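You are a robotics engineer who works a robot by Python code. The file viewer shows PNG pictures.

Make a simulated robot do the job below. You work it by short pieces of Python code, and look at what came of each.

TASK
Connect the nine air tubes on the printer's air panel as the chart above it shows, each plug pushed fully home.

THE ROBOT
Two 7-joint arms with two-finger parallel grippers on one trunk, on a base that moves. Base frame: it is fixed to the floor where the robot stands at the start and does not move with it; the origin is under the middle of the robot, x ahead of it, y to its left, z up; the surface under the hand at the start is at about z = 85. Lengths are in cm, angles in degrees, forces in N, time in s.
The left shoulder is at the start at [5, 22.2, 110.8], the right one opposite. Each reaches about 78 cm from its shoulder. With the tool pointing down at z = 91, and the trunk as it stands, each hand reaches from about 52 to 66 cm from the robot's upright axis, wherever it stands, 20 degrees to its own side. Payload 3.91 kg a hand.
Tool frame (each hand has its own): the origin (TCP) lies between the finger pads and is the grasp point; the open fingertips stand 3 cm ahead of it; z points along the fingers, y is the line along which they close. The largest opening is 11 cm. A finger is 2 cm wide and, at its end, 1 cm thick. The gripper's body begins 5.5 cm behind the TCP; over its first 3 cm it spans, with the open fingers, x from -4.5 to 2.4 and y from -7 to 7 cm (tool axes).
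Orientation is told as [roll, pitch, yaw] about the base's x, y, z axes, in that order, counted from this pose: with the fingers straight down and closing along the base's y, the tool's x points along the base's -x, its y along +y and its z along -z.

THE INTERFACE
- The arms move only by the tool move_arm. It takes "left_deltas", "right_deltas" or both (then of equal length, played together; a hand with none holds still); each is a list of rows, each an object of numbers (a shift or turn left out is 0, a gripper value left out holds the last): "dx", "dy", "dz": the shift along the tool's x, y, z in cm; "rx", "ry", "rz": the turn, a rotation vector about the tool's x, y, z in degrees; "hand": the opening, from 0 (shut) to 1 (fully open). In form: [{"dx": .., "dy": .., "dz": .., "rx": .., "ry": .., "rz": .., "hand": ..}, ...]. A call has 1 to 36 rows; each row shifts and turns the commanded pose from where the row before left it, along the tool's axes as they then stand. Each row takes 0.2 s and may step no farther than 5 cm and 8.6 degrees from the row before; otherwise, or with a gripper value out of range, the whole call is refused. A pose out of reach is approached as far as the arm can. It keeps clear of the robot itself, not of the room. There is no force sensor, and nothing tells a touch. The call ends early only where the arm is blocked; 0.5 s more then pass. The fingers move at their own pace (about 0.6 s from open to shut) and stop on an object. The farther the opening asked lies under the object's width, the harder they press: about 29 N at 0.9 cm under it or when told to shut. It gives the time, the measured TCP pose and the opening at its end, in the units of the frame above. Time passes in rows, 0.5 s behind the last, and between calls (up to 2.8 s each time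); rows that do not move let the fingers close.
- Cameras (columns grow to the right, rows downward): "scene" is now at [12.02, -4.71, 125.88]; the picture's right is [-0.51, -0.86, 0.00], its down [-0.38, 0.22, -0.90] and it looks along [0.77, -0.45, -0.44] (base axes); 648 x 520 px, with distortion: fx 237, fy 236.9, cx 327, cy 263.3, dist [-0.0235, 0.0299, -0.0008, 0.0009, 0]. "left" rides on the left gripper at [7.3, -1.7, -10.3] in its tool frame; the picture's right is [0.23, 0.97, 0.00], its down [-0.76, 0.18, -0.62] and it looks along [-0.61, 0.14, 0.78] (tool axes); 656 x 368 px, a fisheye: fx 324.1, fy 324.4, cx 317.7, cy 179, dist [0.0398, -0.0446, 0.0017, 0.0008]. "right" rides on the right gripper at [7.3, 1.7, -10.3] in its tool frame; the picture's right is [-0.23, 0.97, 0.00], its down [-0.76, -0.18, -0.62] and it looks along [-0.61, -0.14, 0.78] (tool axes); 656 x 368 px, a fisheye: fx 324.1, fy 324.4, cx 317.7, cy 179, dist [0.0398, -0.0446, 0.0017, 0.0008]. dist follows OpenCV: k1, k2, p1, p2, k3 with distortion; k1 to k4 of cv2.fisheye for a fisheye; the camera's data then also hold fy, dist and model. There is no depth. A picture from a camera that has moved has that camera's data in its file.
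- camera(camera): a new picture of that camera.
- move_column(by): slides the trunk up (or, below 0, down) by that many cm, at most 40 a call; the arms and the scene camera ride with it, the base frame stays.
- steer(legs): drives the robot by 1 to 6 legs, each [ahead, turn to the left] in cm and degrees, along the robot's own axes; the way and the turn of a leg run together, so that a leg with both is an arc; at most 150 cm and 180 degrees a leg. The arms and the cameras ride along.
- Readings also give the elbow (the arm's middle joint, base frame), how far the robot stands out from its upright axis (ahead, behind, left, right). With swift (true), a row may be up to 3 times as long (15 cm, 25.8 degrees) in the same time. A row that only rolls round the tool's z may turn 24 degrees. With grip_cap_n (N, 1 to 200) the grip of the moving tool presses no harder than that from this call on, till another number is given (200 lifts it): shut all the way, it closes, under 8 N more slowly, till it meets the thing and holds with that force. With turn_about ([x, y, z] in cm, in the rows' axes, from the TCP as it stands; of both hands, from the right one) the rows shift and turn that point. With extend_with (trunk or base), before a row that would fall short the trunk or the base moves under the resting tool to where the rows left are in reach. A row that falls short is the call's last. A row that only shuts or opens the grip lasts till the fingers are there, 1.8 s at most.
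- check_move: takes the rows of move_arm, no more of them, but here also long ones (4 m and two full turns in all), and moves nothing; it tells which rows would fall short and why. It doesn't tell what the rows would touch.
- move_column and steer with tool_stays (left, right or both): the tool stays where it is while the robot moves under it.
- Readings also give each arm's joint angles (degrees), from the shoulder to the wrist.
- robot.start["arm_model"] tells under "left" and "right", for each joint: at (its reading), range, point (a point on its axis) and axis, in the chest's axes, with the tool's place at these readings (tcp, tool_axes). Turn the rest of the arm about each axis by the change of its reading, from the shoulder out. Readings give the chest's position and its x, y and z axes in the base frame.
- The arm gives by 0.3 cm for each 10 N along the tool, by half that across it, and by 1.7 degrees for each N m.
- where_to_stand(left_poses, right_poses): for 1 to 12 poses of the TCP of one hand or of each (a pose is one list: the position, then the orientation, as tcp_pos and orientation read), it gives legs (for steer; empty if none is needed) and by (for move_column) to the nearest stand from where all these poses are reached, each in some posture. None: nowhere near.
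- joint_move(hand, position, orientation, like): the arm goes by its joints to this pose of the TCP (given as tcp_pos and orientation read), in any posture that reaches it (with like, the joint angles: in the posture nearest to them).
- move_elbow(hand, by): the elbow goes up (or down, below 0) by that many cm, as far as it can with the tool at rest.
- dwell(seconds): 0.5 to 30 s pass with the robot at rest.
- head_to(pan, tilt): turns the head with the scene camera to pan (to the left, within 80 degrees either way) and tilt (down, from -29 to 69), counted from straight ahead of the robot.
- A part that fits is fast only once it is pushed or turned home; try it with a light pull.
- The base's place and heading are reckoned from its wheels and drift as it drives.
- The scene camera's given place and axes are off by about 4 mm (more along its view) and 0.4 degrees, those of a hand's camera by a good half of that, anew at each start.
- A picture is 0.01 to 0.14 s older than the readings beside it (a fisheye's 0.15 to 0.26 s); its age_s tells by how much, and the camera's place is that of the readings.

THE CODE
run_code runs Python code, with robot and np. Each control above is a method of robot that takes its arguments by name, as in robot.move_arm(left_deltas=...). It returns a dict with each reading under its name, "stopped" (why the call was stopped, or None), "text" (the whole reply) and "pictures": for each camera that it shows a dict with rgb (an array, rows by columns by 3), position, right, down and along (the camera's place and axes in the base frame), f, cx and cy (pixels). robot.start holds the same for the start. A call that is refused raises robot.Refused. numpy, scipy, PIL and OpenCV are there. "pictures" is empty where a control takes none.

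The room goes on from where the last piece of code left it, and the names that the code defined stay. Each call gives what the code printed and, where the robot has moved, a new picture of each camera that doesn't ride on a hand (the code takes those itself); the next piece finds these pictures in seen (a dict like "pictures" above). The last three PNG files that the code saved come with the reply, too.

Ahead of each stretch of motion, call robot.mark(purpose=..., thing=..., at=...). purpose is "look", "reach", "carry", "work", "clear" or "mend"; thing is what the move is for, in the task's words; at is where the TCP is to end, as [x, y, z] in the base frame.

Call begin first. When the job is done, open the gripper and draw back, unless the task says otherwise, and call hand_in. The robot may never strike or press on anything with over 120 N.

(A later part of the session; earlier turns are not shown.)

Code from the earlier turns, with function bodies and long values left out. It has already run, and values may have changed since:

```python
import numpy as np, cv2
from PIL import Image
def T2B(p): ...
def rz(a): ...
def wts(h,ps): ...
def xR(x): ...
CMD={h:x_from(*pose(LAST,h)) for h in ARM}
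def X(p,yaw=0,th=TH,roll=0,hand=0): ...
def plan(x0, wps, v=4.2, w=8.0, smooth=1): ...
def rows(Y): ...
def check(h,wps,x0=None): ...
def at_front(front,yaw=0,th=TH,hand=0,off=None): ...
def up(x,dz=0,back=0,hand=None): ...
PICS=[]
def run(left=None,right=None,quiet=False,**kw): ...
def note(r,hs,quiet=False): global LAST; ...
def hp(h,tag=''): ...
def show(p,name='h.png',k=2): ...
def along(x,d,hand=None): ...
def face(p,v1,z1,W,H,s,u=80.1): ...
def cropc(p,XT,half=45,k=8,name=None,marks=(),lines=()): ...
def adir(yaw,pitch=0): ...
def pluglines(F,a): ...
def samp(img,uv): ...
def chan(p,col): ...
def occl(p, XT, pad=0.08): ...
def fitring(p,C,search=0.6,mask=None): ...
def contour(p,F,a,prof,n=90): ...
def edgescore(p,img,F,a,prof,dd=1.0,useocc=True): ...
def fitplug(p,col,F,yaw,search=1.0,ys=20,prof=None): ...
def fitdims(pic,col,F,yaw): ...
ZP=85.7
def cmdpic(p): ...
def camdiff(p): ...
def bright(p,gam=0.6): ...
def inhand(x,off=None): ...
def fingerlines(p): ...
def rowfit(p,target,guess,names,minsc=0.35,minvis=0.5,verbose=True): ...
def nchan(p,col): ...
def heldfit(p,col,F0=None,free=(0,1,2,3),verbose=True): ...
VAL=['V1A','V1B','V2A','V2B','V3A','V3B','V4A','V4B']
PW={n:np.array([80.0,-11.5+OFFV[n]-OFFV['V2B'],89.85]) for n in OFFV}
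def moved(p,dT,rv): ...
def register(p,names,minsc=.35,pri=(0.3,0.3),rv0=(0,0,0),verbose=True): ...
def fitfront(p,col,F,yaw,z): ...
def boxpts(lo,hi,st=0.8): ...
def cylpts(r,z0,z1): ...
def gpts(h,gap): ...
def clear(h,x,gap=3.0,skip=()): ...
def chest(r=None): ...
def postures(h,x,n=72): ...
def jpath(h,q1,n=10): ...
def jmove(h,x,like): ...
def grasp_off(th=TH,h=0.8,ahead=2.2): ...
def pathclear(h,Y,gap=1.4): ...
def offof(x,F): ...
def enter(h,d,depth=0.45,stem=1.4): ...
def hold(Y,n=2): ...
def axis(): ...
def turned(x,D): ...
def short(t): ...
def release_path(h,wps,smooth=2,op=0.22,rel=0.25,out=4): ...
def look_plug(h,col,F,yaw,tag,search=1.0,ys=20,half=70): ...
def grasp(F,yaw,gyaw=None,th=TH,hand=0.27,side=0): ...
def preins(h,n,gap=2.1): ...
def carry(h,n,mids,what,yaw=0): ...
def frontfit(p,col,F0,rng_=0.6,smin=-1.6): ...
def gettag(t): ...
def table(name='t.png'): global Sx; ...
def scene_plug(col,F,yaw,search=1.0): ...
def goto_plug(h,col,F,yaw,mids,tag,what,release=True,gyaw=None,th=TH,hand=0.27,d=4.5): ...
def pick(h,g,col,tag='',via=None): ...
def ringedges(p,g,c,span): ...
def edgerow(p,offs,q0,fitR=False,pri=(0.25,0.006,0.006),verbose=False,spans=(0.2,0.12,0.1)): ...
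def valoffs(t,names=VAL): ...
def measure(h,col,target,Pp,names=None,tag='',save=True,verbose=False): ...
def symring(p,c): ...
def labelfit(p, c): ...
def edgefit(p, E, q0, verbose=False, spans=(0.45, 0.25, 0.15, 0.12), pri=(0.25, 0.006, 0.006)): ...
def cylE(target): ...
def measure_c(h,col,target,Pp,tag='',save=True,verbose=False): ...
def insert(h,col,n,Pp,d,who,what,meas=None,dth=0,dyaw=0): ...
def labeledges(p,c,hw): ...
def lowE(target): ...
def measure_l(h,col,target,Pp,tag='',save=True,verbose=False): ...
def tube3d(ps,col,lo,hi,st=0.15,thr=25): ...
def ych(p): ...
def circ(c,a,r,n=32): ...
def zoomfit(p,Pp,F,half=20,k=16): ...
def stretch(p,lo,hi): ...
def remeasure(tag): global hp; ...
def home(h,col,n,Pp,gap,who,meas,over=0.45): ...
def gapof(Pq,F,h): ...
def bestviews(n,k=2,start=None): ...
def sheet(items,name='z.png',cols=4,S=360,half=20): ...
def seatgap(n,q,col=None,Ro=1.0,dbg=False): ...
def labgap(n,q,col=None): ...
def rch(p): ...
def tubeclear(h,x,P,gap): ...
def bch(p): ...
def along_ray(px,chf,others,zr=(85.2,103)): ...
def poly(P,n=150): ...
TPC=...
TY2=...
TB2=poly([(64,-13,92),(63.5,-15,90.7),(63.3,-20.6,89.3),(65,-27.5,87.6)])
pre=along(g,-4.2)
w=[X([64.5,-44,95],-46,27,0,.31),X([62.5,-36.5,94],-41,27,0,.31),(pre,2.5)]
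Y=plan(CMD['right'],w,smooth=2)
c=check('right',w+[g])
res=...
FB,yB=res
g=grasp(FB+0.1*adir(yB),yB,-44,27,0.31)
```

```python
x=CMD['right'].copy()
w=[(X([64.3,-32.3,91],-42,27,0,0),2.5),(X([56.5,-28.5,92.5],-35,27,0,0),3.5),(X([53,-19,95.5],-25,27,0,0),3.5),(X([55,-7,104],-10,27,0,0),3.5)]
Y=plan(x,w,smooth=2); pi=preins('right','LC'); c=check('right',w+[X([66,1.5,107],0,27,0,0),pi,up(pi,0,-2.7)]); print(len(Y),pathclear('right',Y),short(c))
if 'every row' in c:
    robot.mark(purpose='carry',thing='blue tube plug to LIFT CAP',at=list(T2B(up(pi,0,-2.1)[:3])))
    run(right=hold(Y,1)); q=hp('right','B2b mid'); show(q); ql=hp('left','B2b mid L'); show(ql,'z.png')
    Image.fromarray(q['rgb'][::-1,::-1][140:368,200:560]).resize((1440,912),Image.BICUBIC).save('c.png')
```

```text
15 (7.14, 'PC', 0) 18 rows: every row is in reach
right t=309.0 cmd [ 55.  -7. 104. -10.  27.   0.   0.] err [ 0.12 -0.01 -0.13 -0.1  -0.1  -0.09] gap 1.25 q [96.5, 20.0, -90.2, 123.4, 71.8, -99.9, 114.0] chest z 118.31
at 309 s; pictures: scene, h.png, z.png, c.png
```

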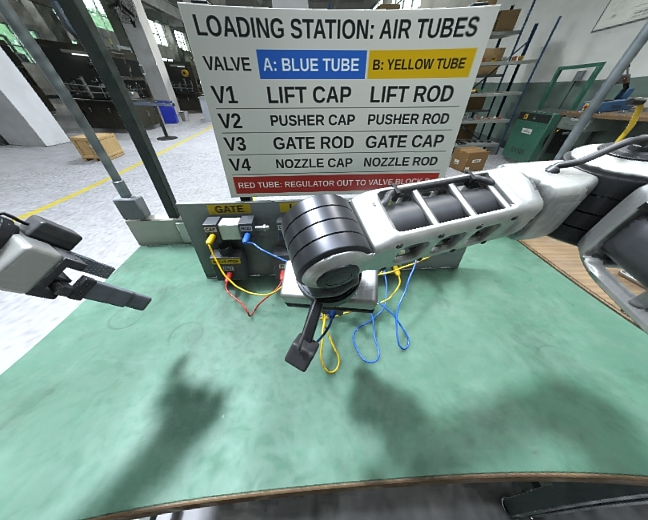

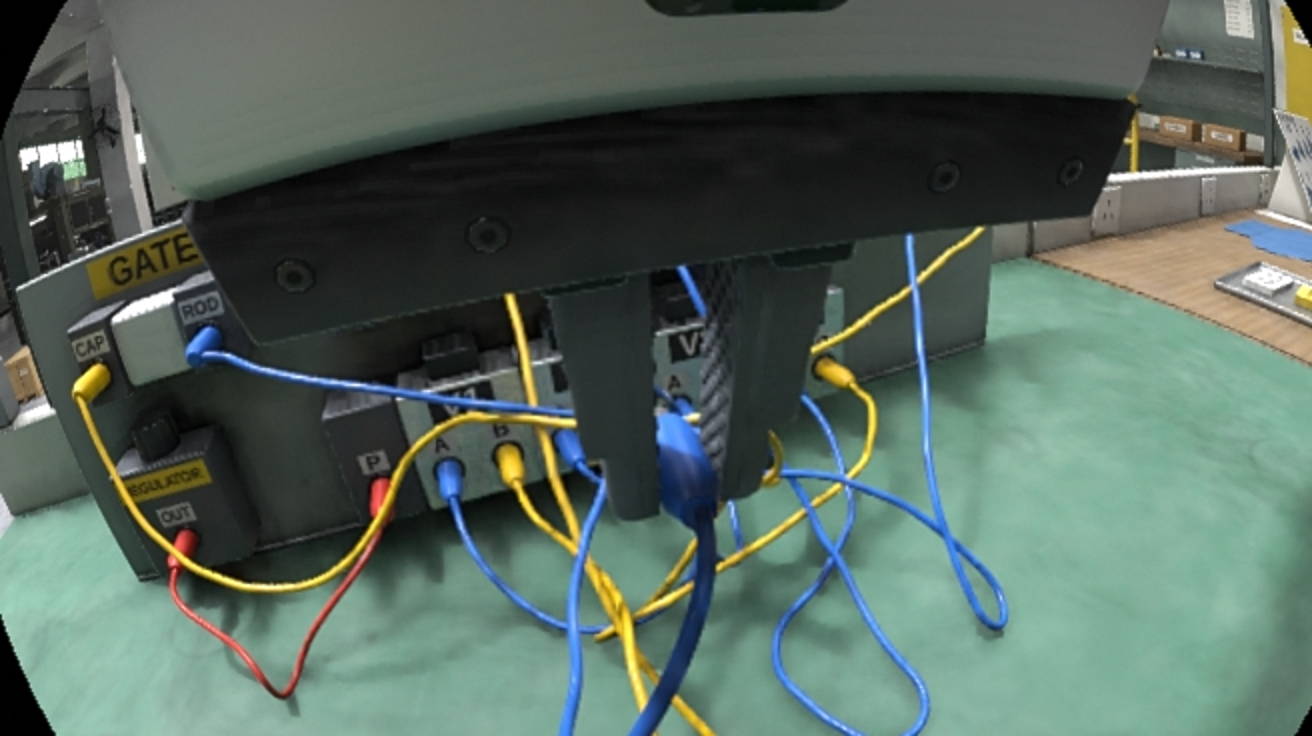

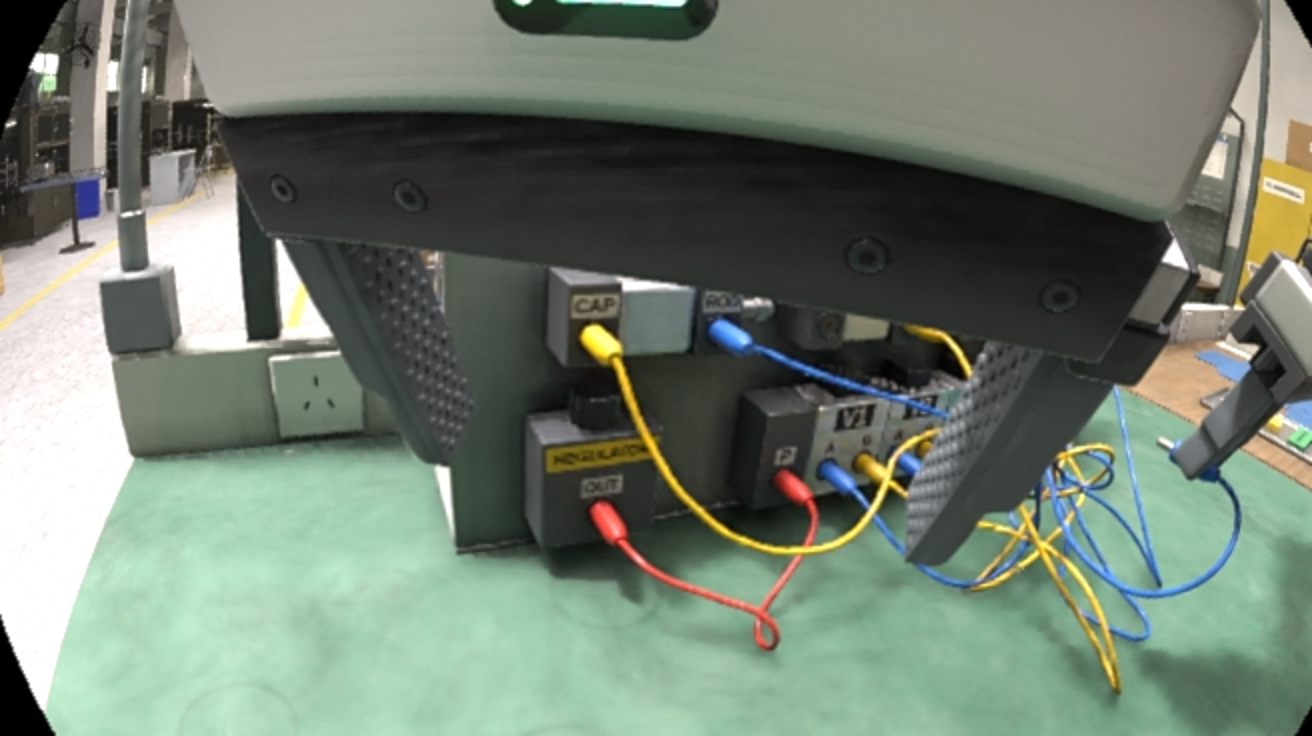

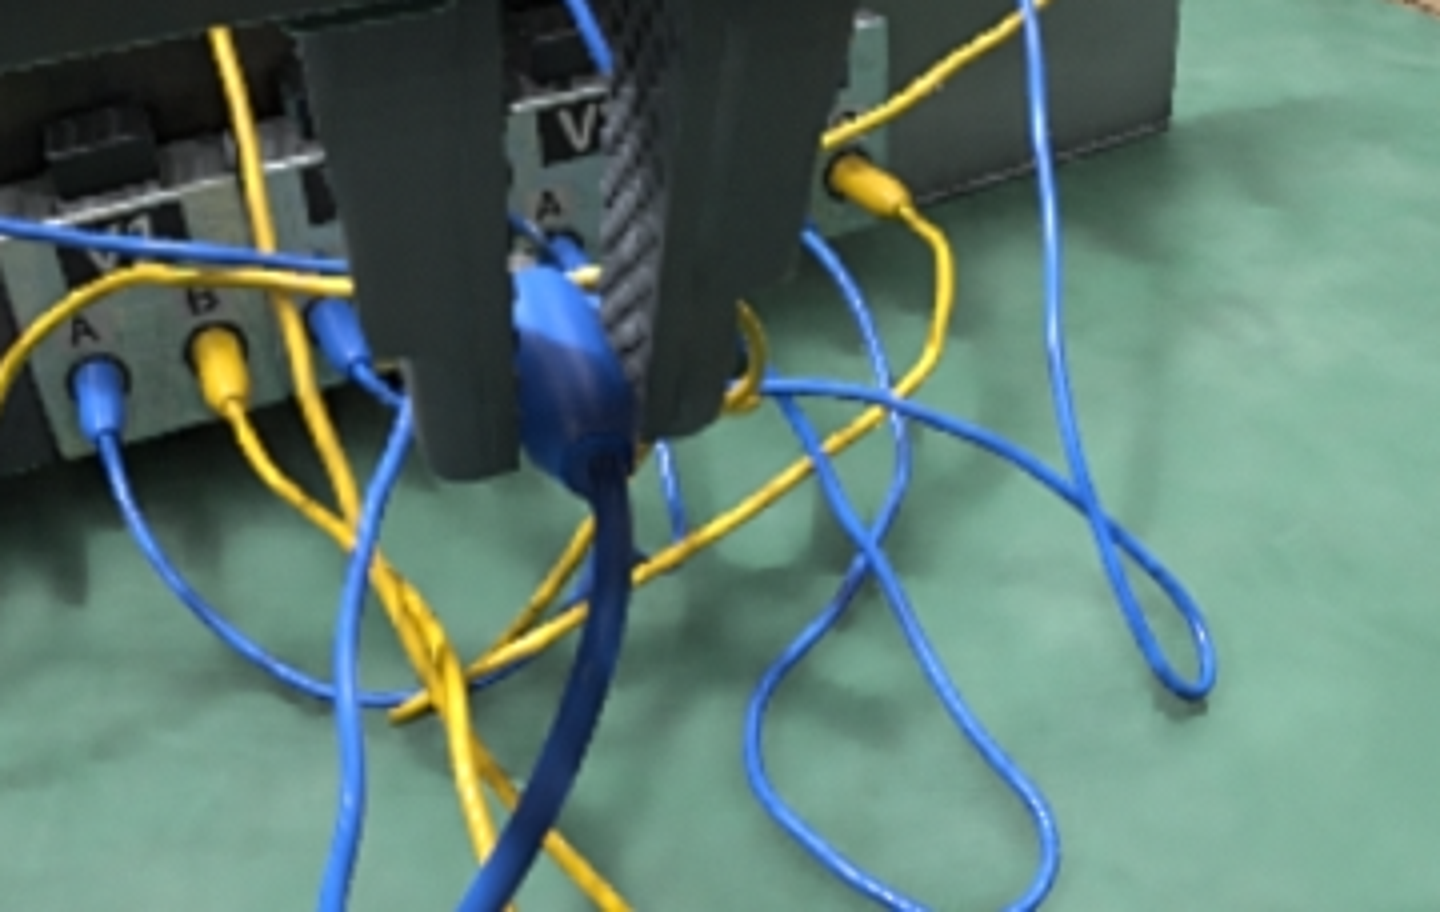

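```python
ok=carry('right','LC',[X([66,1.2,107],0,27,0,0)],'blue tube plug to LIFT CAP')
if ok: p,Pp,F=measure_c('right','b','LC',PW['LC'],tag='pre',verbose=True); show(p); zoomfit(p,Pp,F)
```

```text
11 (2.67, 'cylL', 10) 8 rows: every row is in reach
right t=311.6 cmd [ 75.12   2.28 104.32   0.    27.     0.     0.  ] err [-0.2   0.08 -0.23 -0.3  -0.1  -0.09] gap 1.25 q [93.5, -0.2, -90.4, 64.2, 68.3, -80.9, 68.8] chest z 118.58
{np.str_('GC'): 36, np.str_('GR'): 36, np.str_('LC'): 10, np.str_('LR'): 26, np.str_('NC'): 36, np.str_('NR'): 30, np.str_('PC'): 24, np.str_('PR'): 0} med 0.39 yaw 0.11 slope 0.01
pre camdiff [ 0.1  -0.08 -0.01] [-0.02 -0.12 -0.2 ] port [ 80.22   2.37 101.82] port-plug [ 2.22   0.05  -0.026] off [-1.45  0.04  3.51] res 0.08
at 312 s; pictures: scene, c.png, h.png, z.png
```

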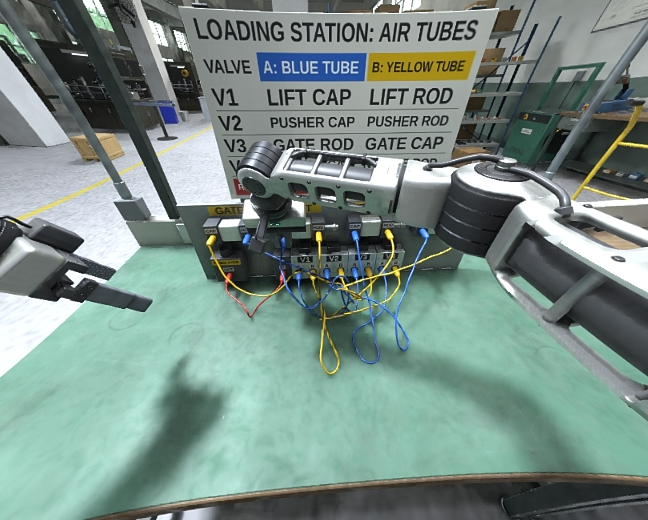

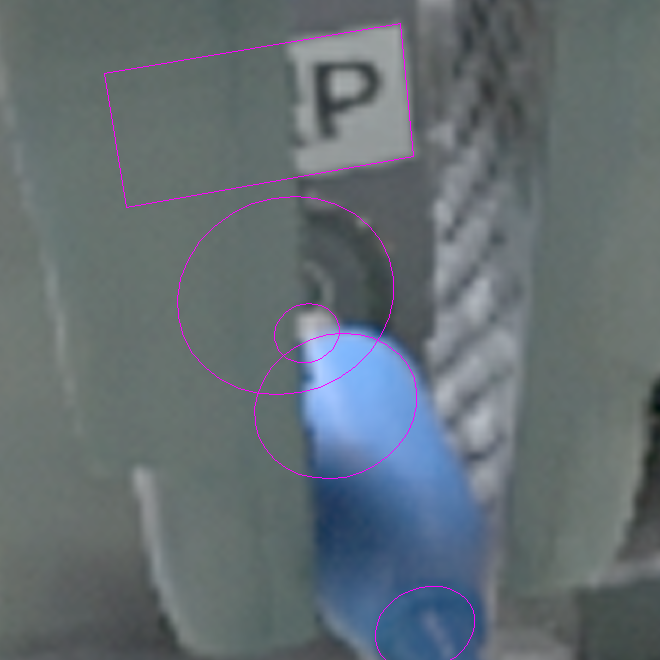

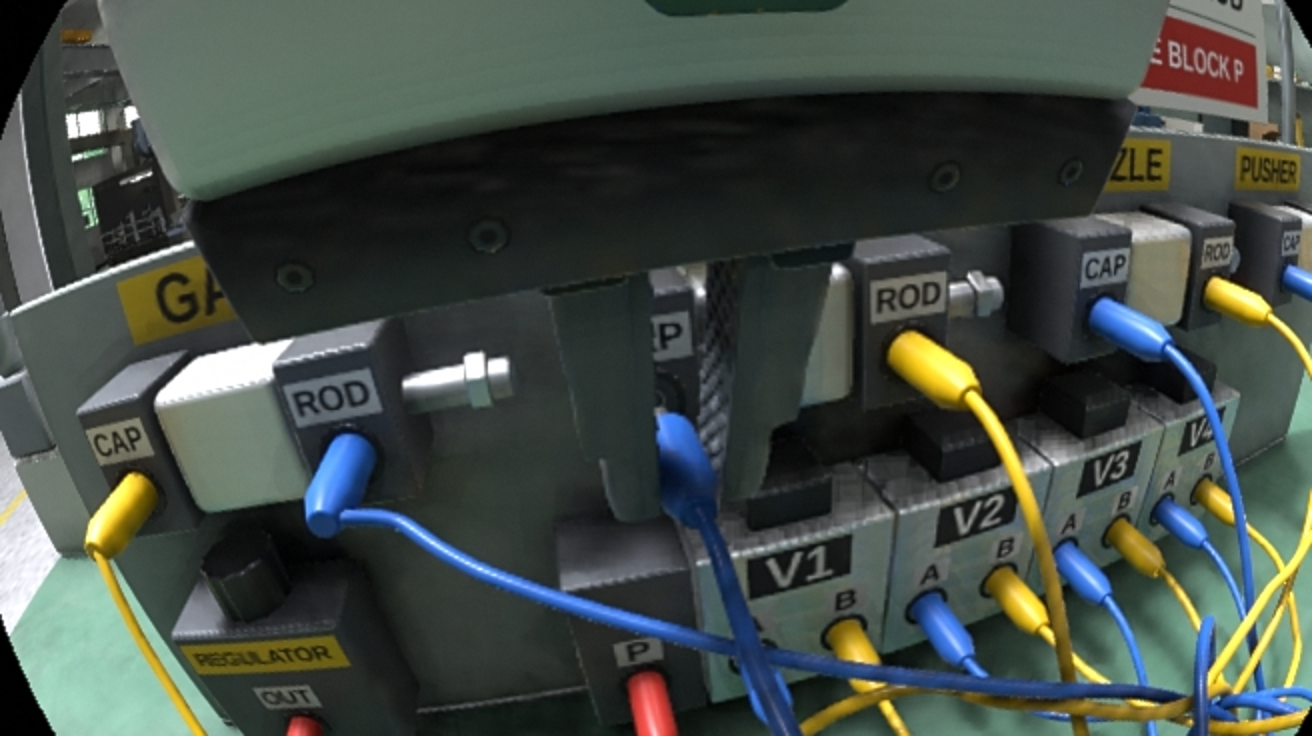

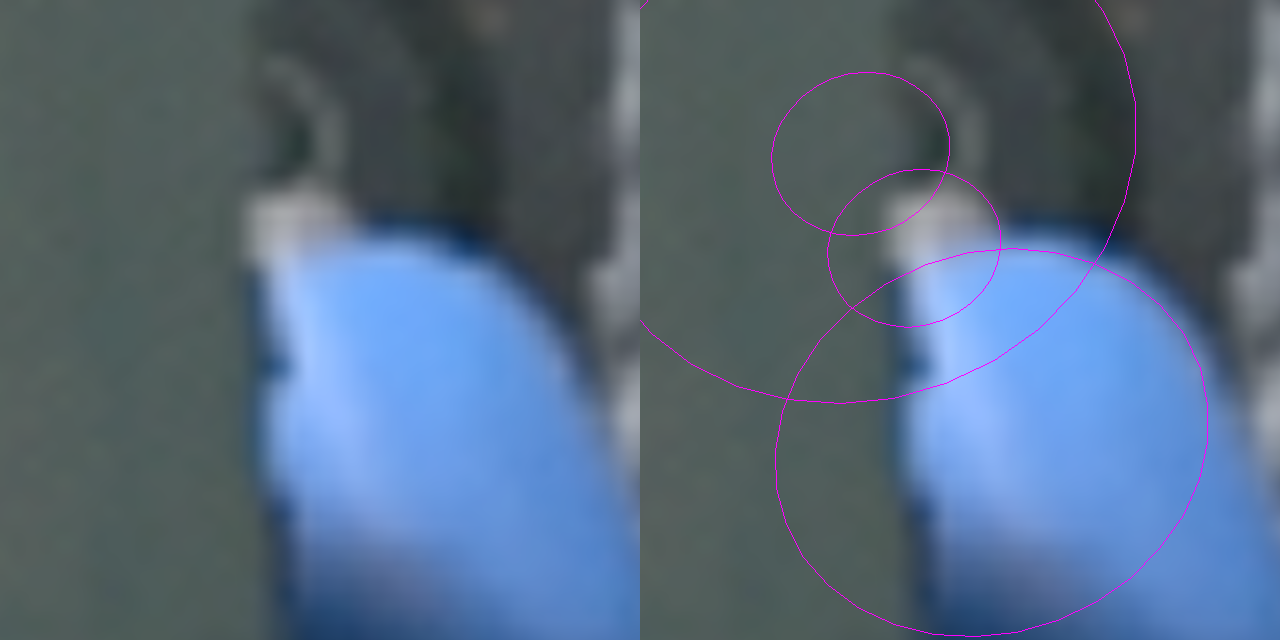

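```python
ok,Pq,F=insert('right','b','LC',Pp,(Pp-F)+[0,0,0.05],'B2','push blue plug into LIFT CAP',meas=measure_c); table()
print(ok); show(PICS[-1])
for n in ('GC','GR','LR','NC','NR','P'):
    print(n,[np.round(labgap(n,q)[:3],2).tolist() for q in PICS[-3:]])
for n in VAL: print(n,[np.round(seatgap(n,q),2).tolist() for q in PICS[-3:]])
```

```text
right t=312.9 cmd [ 76.54   2.33 104.34   0.    27.     0.     0.  ] err [-0.21  0.13 -0.13 -0.19 -0.3  -0.09] gap 1.25 q [93.3, -2.0, -89.9, 59.0, 68.7, -80.1, 65.4] chest z 118.58
enter camdiff [-0.02  0.01  0.07] [ 0.02  0.28 -0.23] port [ 80.39   2.34 101.81] port-plug [ 0.977 -0.017 -0.06 ] off [-1.44  0.03  3.5 ] res 0.08
right t=313.9 cmd [ 77.97   2.33 104.34   0.    27.     0.     0.  ] err [-0.57  0.22  0.01 -0.34 -0.9  -0.18] gap 1.25 q [93.0, -4.0, -89.4, 53.6, 69.3, -79.5, 61.8] chest z 118.49
right t=314.6 cmd [ 76.92   2.33 104.34   0.    27.     0.     0.  ] err [ 0.41  0.08 -0.16 -0.25  0.5   0.  ] gap 1.25 q [92.9, -2.5, -89.6, 57.2, 67.7, -79.2, 64.3] chest z 118.69
pull camdiff [ 0.36 -0.06 -0.07] [ 0.06 -0.57 -0.04] port [ 79.83   2.34 101.84] port-plug [ 0.04  -0.013 -0.038] off [-1.44  0.03  3.5 ] res 0.10
push err -0.57 pull err 0.41 gap -0.02 HOME
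True
GC [[-0.0, 0.04, -0.14], [0.02, 0.06, -0.1], [0.01, 0.03, -0.05]]
GR [[-0.06, 0.02, -0.11], [-0.04, 0.02, -0.08], [-0.03, 0.02, -0.06]]
LR [[0.03, 0.1, -0.09], [-0.01, 0.05, -0.1], [-0.01, 0.05, -0.09]]
NC [[0.09, 0.12, -0.04], [0.1, 0.12, -0.04], [0.1, 0.14, -0.07]]
NR [[0.04, 0.07, -0.29], [0.03, 0.05, -0.19], [0.04, 0.08, -0.32]]
P [[0.03, -0.84, 0.03], [0.04, -2.32, 0.04], [0.02, 1.47, 0.02]]
V1A [[0.07, 0.09, 1.28, 0.04], [-0.06, 0.27, 1.4, 0.03], [0.01, 0.02, 1.47, 0.02]]
V1B [[0.04, 0.01, 1.35, 0.01], [0.04, 0.02, 1.48, 0.01], [0.03, 0.01, 1.55, 0.01]]
V2A [[0.03, 0.02, 1.45, 0.01], [0.03, 0.04, 1.59, 0.01], [0.03, 0.05, 1.67, 0.01]]
V2B [[0.02, 0.02, 1.59, 0.01], [0.04, 0.01, 1.74, 0.01], [0.05, 0.04, 1.82, 0.02]]
V3A [[0.08, 0.08, 1.74, 0.02], [0.07, 0.17, 1.9, 0.05], [0.01, 0.05, 2.0, 0.05]]
V3B [[0.04, 0.02, 1.91, 0.01], [0.07, 0.1, 2.09, 0.01], [0.06, 0.07, 2.19, 0.01]]
V4A [[0.32, 0.08, 2.1, 0.01], [0.24, 0.01, 2.29, 0.04], [0.11, -0.18, 2.4, 0.07]]
V4B [[0.16, 0.07, 2.29, 0.02], [0.19, 0.14, 2.5, 0.01], [0.22, 0.12, 2.63, 0.01]]
at 315 s; pictures: scene, c.png, t.png, h.png
```

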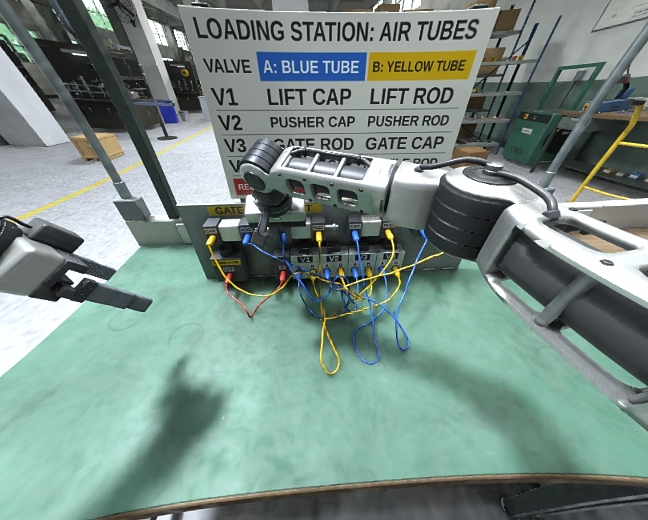

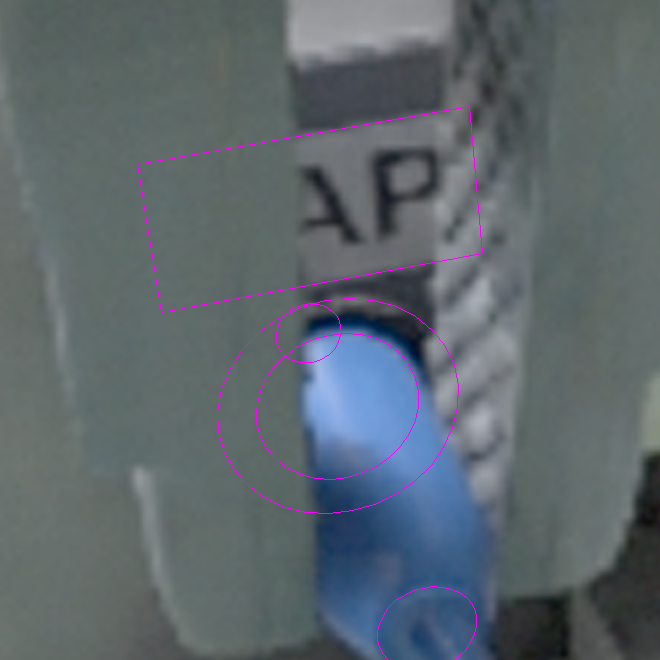

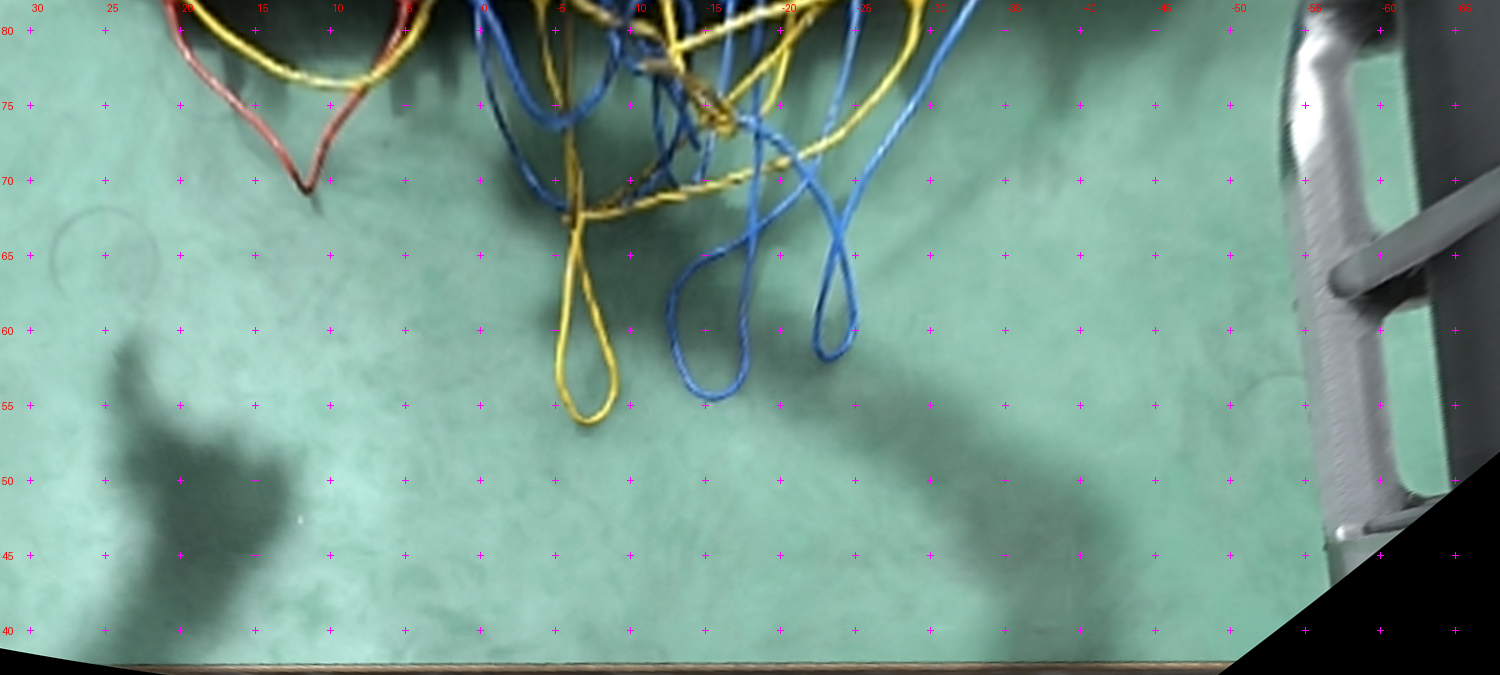

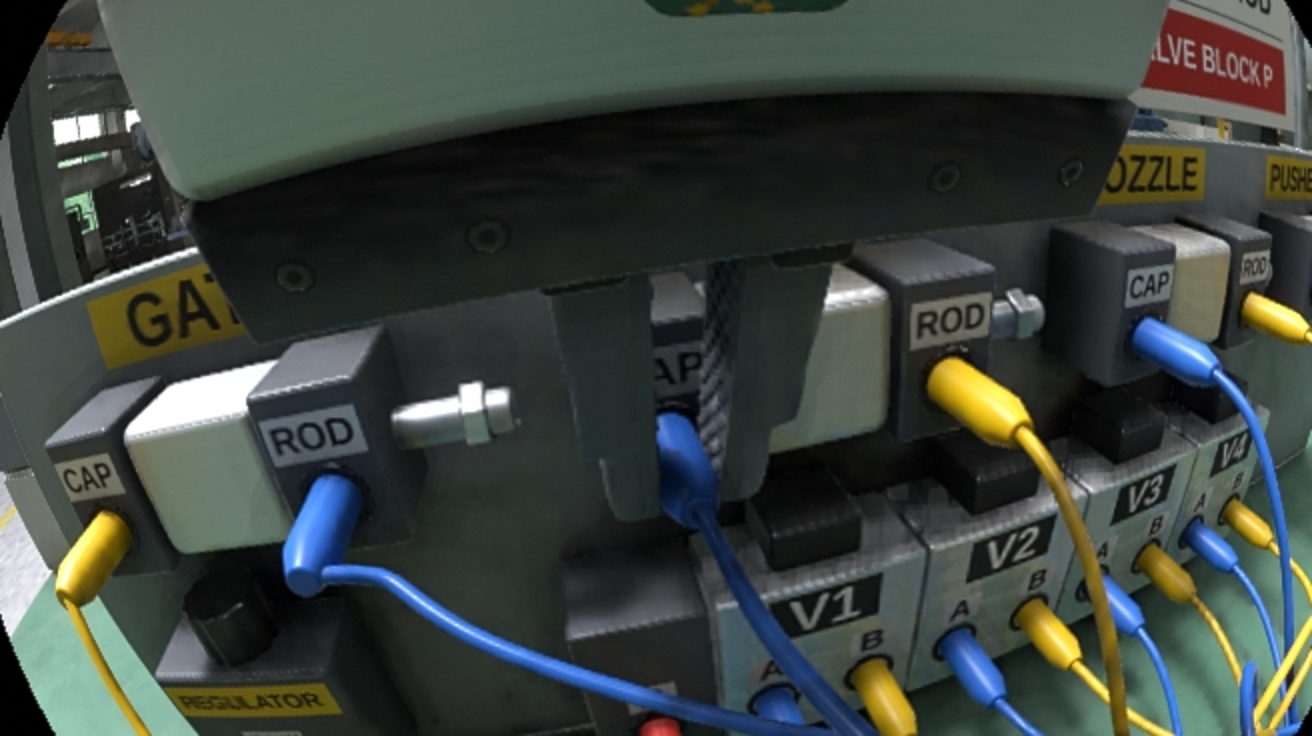

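```python
TH2=52
def rearpose(n,d=0,dz=0,dv=0,hand=0.16,th=TH2,base=None):
    c=np.array(PW[n],float) if base is None else np.array(base,float); x=X(c+[-3.55-d,dv,dz],0,th,0,hand); x[:3]-=xR(x)@np.array([-0.75,0,2.85]); return x
gR=rearpose('V4B'); preR=rearpose('V4B',2.0,1.3); print(gR,preR)
wR=[X([64,-3,111],0,30,0,.2),X([57,-22,108],0,40,0,.16),X([59,-34,97],0,TH2,0,.16),X([67,-34,92.8],0,TH2,0,.16),(X([70.8,-32,92.6],0,TH2,0,.16),2.5),(preR,2.0)]
Y,w=release_path('right',wR); c=check('right',w+[gR,up(gR,0,-1)]); print(len(Y),short(c),pathclear('right',np.vstack([Y[5:],gR]),1.8),clear('right',up(gR,0,-0.5),0.5,skip=('V4B',)))
for i in range(4,len(Y),2): print(i,Y[i][:5].round(1),[tubeclear('right',Y[i],T,1.8)[0] for T in (TPC,TY2)],round((Y[i][:3]+gpts('right',1.8)@xR(Y[i]).T)[:,2].min(),1))
print((gR[:3]+gpts('right',1.8)@xR(gR).T)[:,2].min())
```

```text
[ 73.84242325 -26.7         91.09362714   0.          52.           0.           0.16      ] [ 71.84242325 -26.7         92.39362714   0.          52.           0.           0.16      ]
26 21 rows: right hand would fall short: row 10, 11, 12, 13 (row 10: joint 4 at its end ; short by 0.9 cm and 1.0 degrees; another posture of the arm reaches the last pose) (0.2, 'V4B', 21) [(1.85, 'V4A'), (2.71, 'valves'), (5.37, 'V3B')]
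4 [ 75.9   2.2 106.4   0.   27.1] [21.83, 15.34] 103.3
6 [ 70.7   0.1 109.2   0.   28.2] [20.15, 13.46] 106.1
8 [ 64.4  -3.8 110.6   0.   30.4] [17.63, 10.84] 107.5
10 [ 61.1 -10.8 109.8   0.   34.1] [14.03, 9.17] 106.8
12 [ 58.4 -18.2 108.6   0.   38. ] [13.35, 9.5] 105.6
14 [ 57.5 -24.9 105.3   0.   42.9] [10.78, 9.19] 102.5
16 [ 58.5 -30.8 100.    0.   48.8] [7.85, 8.71] 97.3
18 [ 62.2 -33.9  95.4   0.   51.9] [7.46, 8.76] 92.3
20 [ 68.2 -33.2  92.9   0.   52. ] [4.07, 4.07] 89.8
22 [ 71.  -30.4  92.5   0.   52. ] [0.71, 0.66] 89.4
24 [ 71.8 -27.2  92.4   0.   52. ] [0.13, 0.19] 89.3
87.96646212773007
at 315 s; pictures: scene
```

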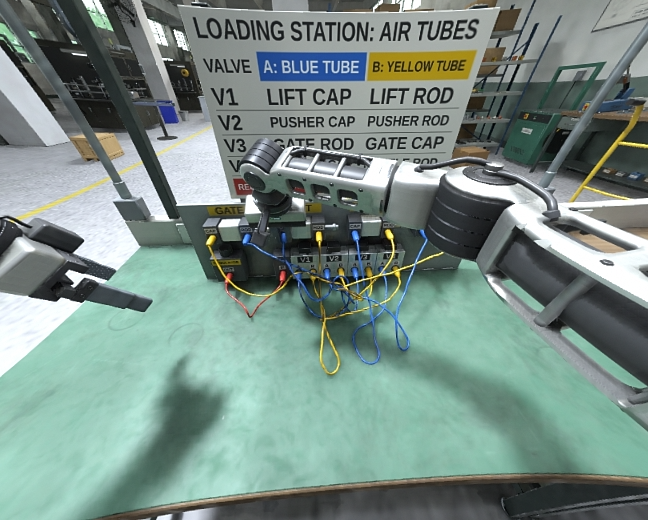

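```python
wR=[X([66,-4,111],0,28,0,.2),X([63,-24,109.5],0,32,0,.16),X([64,-35,100],0,42,0,.16),X([68,-34.5,93],0,TH2,0,.16),(X([70.8,-32,92.6],0,TH2,0,.16),2.5),(preR,2.0)]
Y,w=release_path('right',wR); c=check('right',w+[gR,up(gR,0,-1)]); pcl=pathclear('right',Y[5:],1.8); print(len(Y),short(c),pcl)
print([[tubeclear('right',Y[i],T,1.8)[0] for T in (TPC,TY2)] for i in range(6,len(Y),2)])
if 'every row' in c and pcl[0]>0.8:
    robot.mark(purpose='clear',thing='blue plug in LIFT CAP',at=list(T2B(w[0][0][:3]))); run(right=Y[:2],quiet=True)
    robot.mark(purpose='mend',thing='yellow plug in V4 B, about 1 mm short of home',at=list(T2B(gR[:3])))
    run(right=hold(Y[2:],2)); q=hp('right','V4B re'); show(q); table(); qc=cmdpic(q)
    Pe=edgefit(qc,lowE('V4B'),np.array(PW['V4B'],float),True,spans=(0.35,0.25,0.18,0.12,0.1))[:3]; print(Pe,camdiff(q))
    cropc(bright(qc,.6),Pe-[2,0,0],half=55,k=8,name='c.png',lines=pluglines(Pe-[.12,0,0],adir(0))[:3]+[circ(Pe,adir(0),1.0)]+fingerlines(q))
```

```text
24 20 rows: every row is in reach (2.13, 'V4B', 18)
[[19.62, 12.99], [16.06, 9.81], [13.18, 8.25], [10.52, 7.92], [6.68, 4.97], [6.04, 5.32], [4.5, 4.2], [0.83, 0.73], [0.14, 0.2]]
right t=320.2 cmd [ 71.84 -26.7   92.39   0.    52.     0.     0.16] err [ 0.07  0.11 -0.    0.21  0.1   0.12] gap 1.73 q [72.2, 57.1, -95.5, 112.4, 18.7, -57.6, 83.8] chest z 117.72
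{np.str_('P'): 0, np.str_('OUT'): 0, np.str_('V1A'): 2, np.str_('V1B'): 15, np.str_('V2A'): 16, np.str_('V2B'): 10, np.str_('V3A'): 33, np.str_('V3B'): 32, np.str_('V4A'): 21, np.str_('V4B'): 11} med 0.53 yaw -0.12 slope -0.14
[ 80.02298149 -26.89636812  89.98093042] (array([ 0.16, -0.08, -0.01]), array([ 0.14, -0.05,  0.17]))
at 320 s; pictures: scene, h.png, t.png, c.png
```

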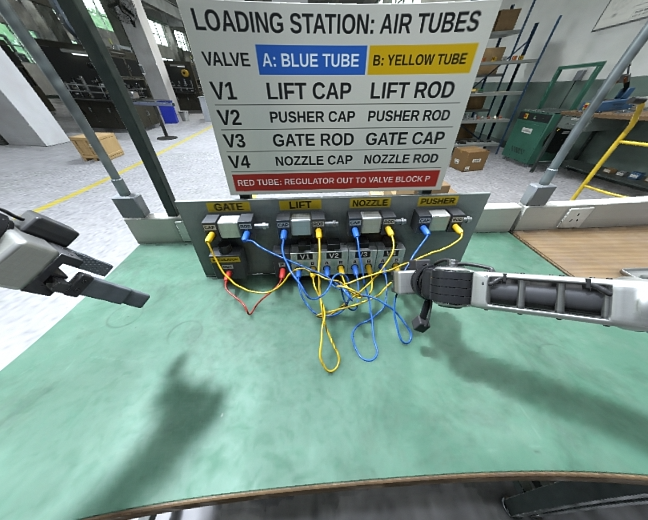

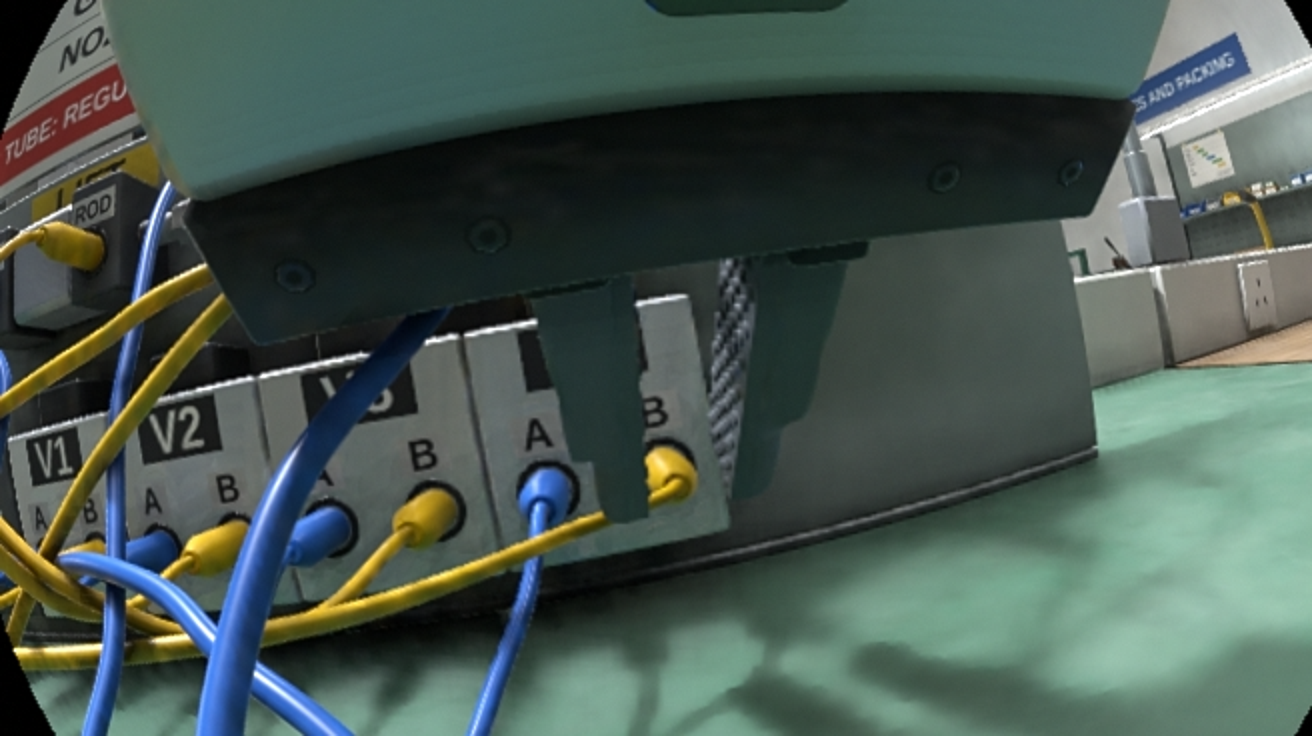

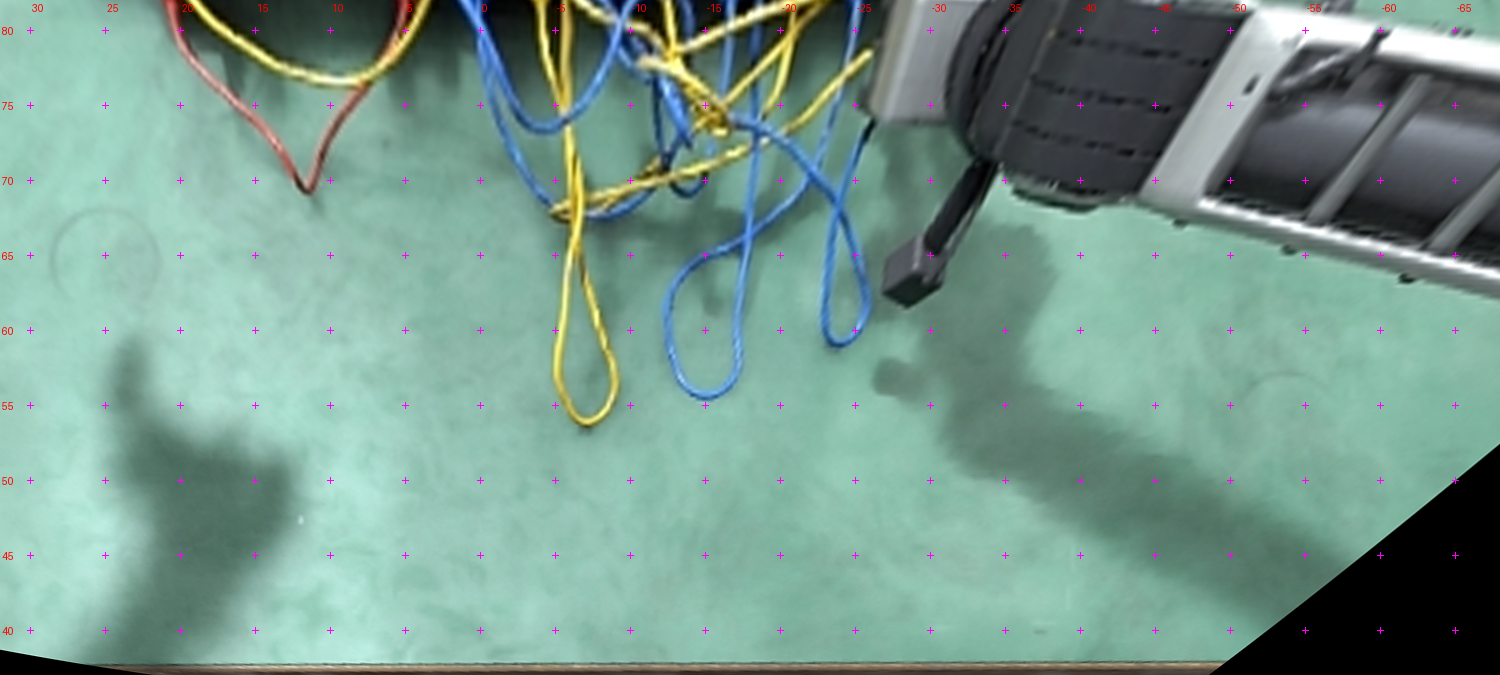

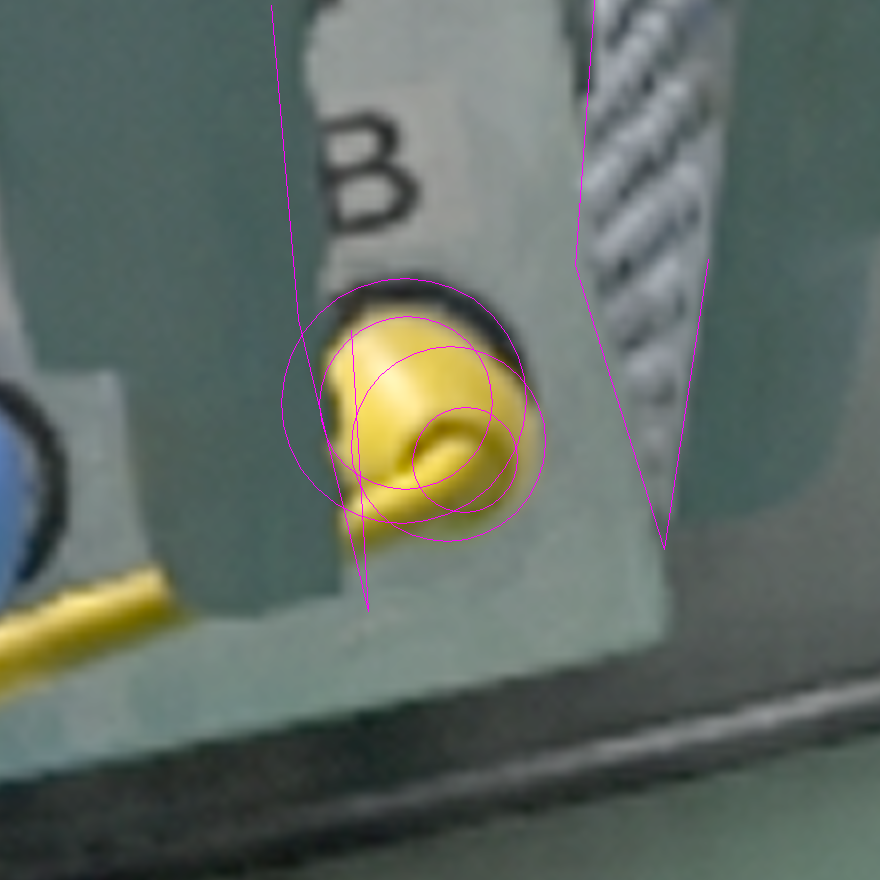

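```python
bs=np.array([80.0,-26.88,89.96])
w=[(rearpose('V4B',1.7,2.4,base=bs),1.2),(rearpose('V4B',0.5,2.0,base=bs,hand=0.19),1.2),(rearpose('V4B',0.45,0,base=bs,hand=0.19),1.2)]
Y=plan(CMD['right'],w,smooth=1); print(len(Y),pathclear('right',Y,2.0))
run(right=hold(Y,2)); q=hp('right','V4B re2'); show(q); qc=cmdpic(q)
Pe=edgefit(qc,lowE('V4B'),bs,True,spans=(0.35,0.25,0.18,0.12,0.1))[:3]; print(Pe,camdiff(q))
cropc(bright(qc,.6),Pe-[2,0,0],half=55,k=8,name='c.png',lines=pluglines(Pe-[.12,0,0],adir(0))[:3]+[circ(Pe,adir(0),1.0)]+fingerlines(q))
for n in ('V3A','V3B','V4A','V2B','V2A'): print(n,[np.round(seatgap(n,t),2).tolist() for t in PICS[-2:]])
```

```text
6 (0.57, 'V4B', 5)
right t=321.8 cmd [ 73.29 -26.88  91.12   0.    52.     0.     0.19] err [-0.01  0.16 -0.08  0.07  0.   -0.06] gap 2.03 q [70.7, 55.0, -95.0, 108.0, 17.9, -55.5, 83.5] chest z 117.73
{np.str_('P'): 0, np.str_('OUT'): 0, np.str_('V1A'): 0, np.str_('V1B'): 0, np.str_('V2A'): 14, np.str_('V2B'): 17, np.str_('V3A'): 15, np.str_('V3B'): 23, np.str_('V4A'): 14, np.str_('V4B'): 13} med 0.44 yaw -0.15 slope 0.01
[ 80.1565596  -26.97882894  90.01546803] (array([-0.01,  0.07,  0.1 ]), array([ 0.02, -0.02,  0.07]))
V3A [[0.08, -0.04, 0.49, 0.01], [0.06, -0.03, 0.5, 0.02]]
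V3B [[0.16, -0.03, 0.32, 0.01], [0.2, -0.02, 0.31, 0.02]]
V4A [[0.17, -0.04, 0.17, 0.02], [0.26, -0.03, 0.14, 0.02]]
V2B [[-0.06, 0.07, 0.66, 0.03], [-0.04, 0.11, 0.7, 0.04]]
V2A [[-0.04, 0.02, 0.84, 0.04], [0.49, -0.29, 0.89, 0.02]]
at 322 s; pictures: scene, h.png, c.png
```

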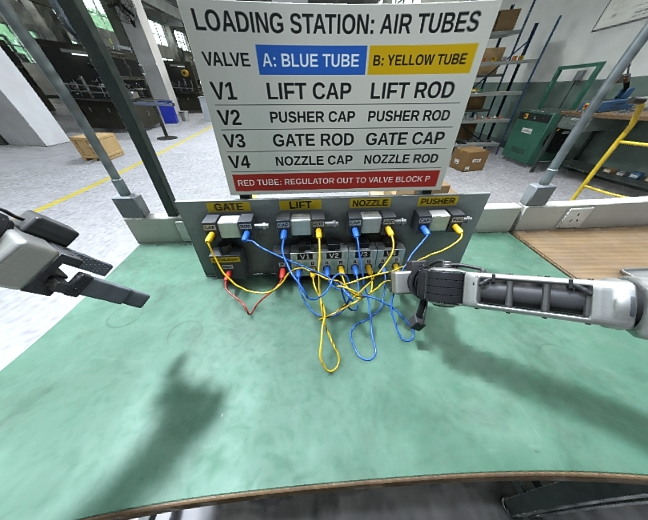

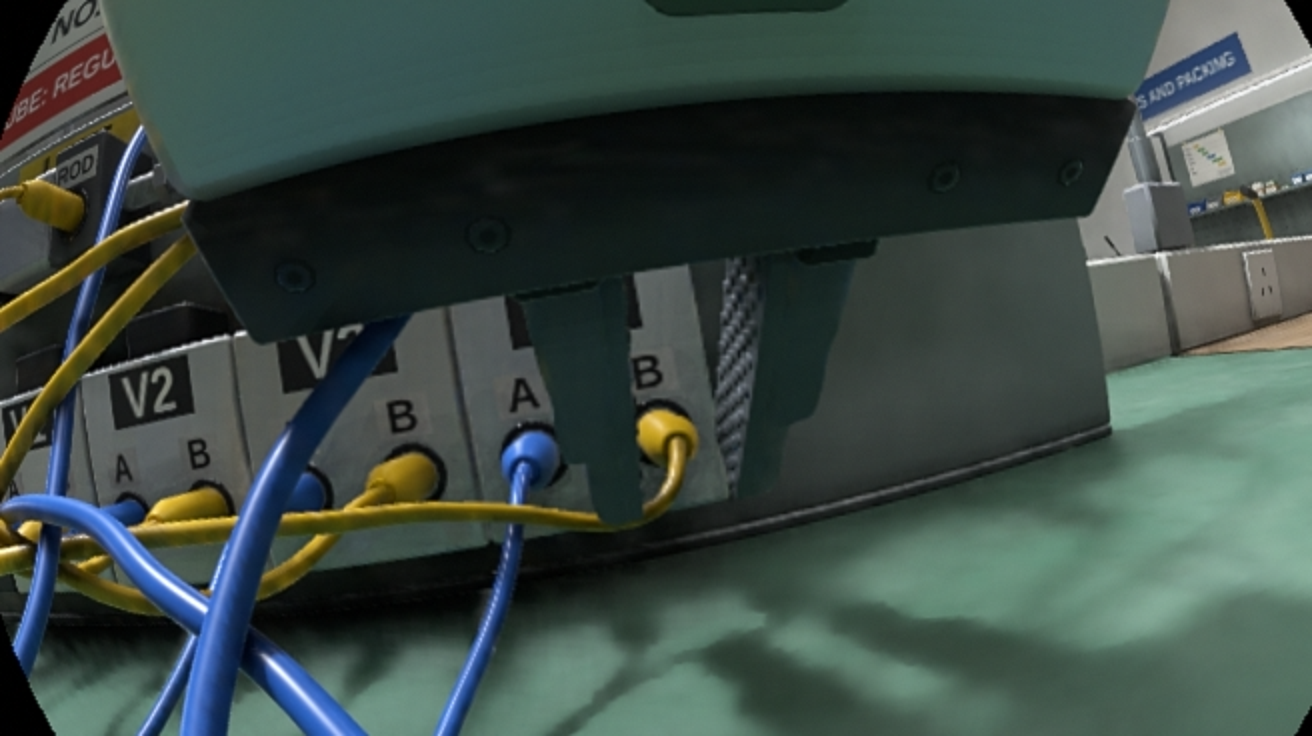

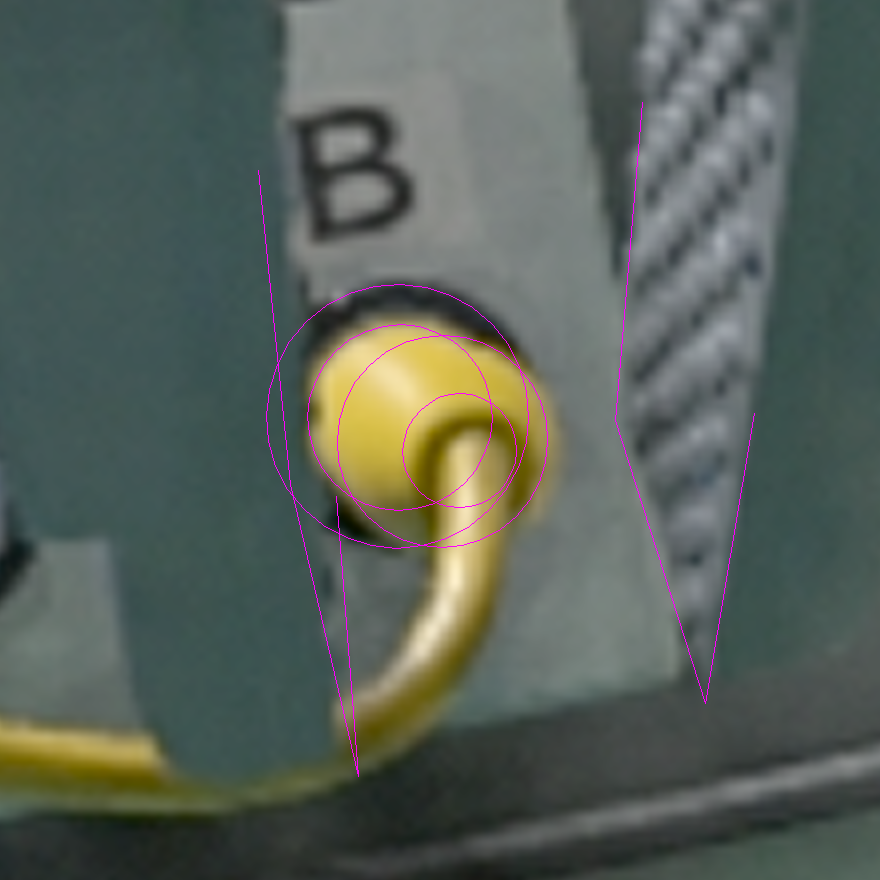

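```python
bs=np.array([80.03,-27.0,89.97])
a1=rearpose('V4B',0.45,0,base=bs,hand=0.04); a2=rearpose('V4B',-0.75,0,base=bs,hand=0.04)
Y=np.vstack([CMD['right'],a1,a1,plan(a1,[(a2,0.35)],smooth=0)])
run(right=hold(Y,2)); q=hp('right','V4B press'); show(q); qc=cmdpic(q)
Pe=edgefit(qc,lowE('V4B'),bs+[.7,0,0],True,spans=(0.35,0.25,0.18,0.12,0.1))[:3]; print(Pe,camdiff(q))
cropc(bright(qc,.6),Pe-[2,0,0],half=55,k=8,name='c.png',lines=pluglines(Pe-[.05,0,0],adir(0))[:3]+[circ(Pe,adir(0),1.0)]+fingerlines(q))
```

```text
right t=323.7 cmd [ 74.52 -27.    91.13   0.    52.     0.     0.04] err [-0.85  0.21 -0.16  0.05 -0.6   0.  ] gap 0.45 q [70.8, 54.4, -94.8, 106.4, 19.5, -54.6, 82.2] chest z 117.75
{np.str_('P'): 0, np.str_('OUT'): 0, np.str_('V1A'): 0, np.str_('V1B'): 17, np.str_('V2A'): 23, np.str_('V2B'): 27, np.str_('V3A'): 15, np.str_('V3B'): 31, np.str_('V4A'): 28, np.str_('V4B'): 0} med 0.43 yaw 0.01 slope -0.00
[ 81.0395215  -26.95144025  90.2764731 ] (array([-0.79,  0.05,  0.08]), array([0.06, 0.81, 0.11]))
at 324 s; pictures: scene, h.png, c.png
```

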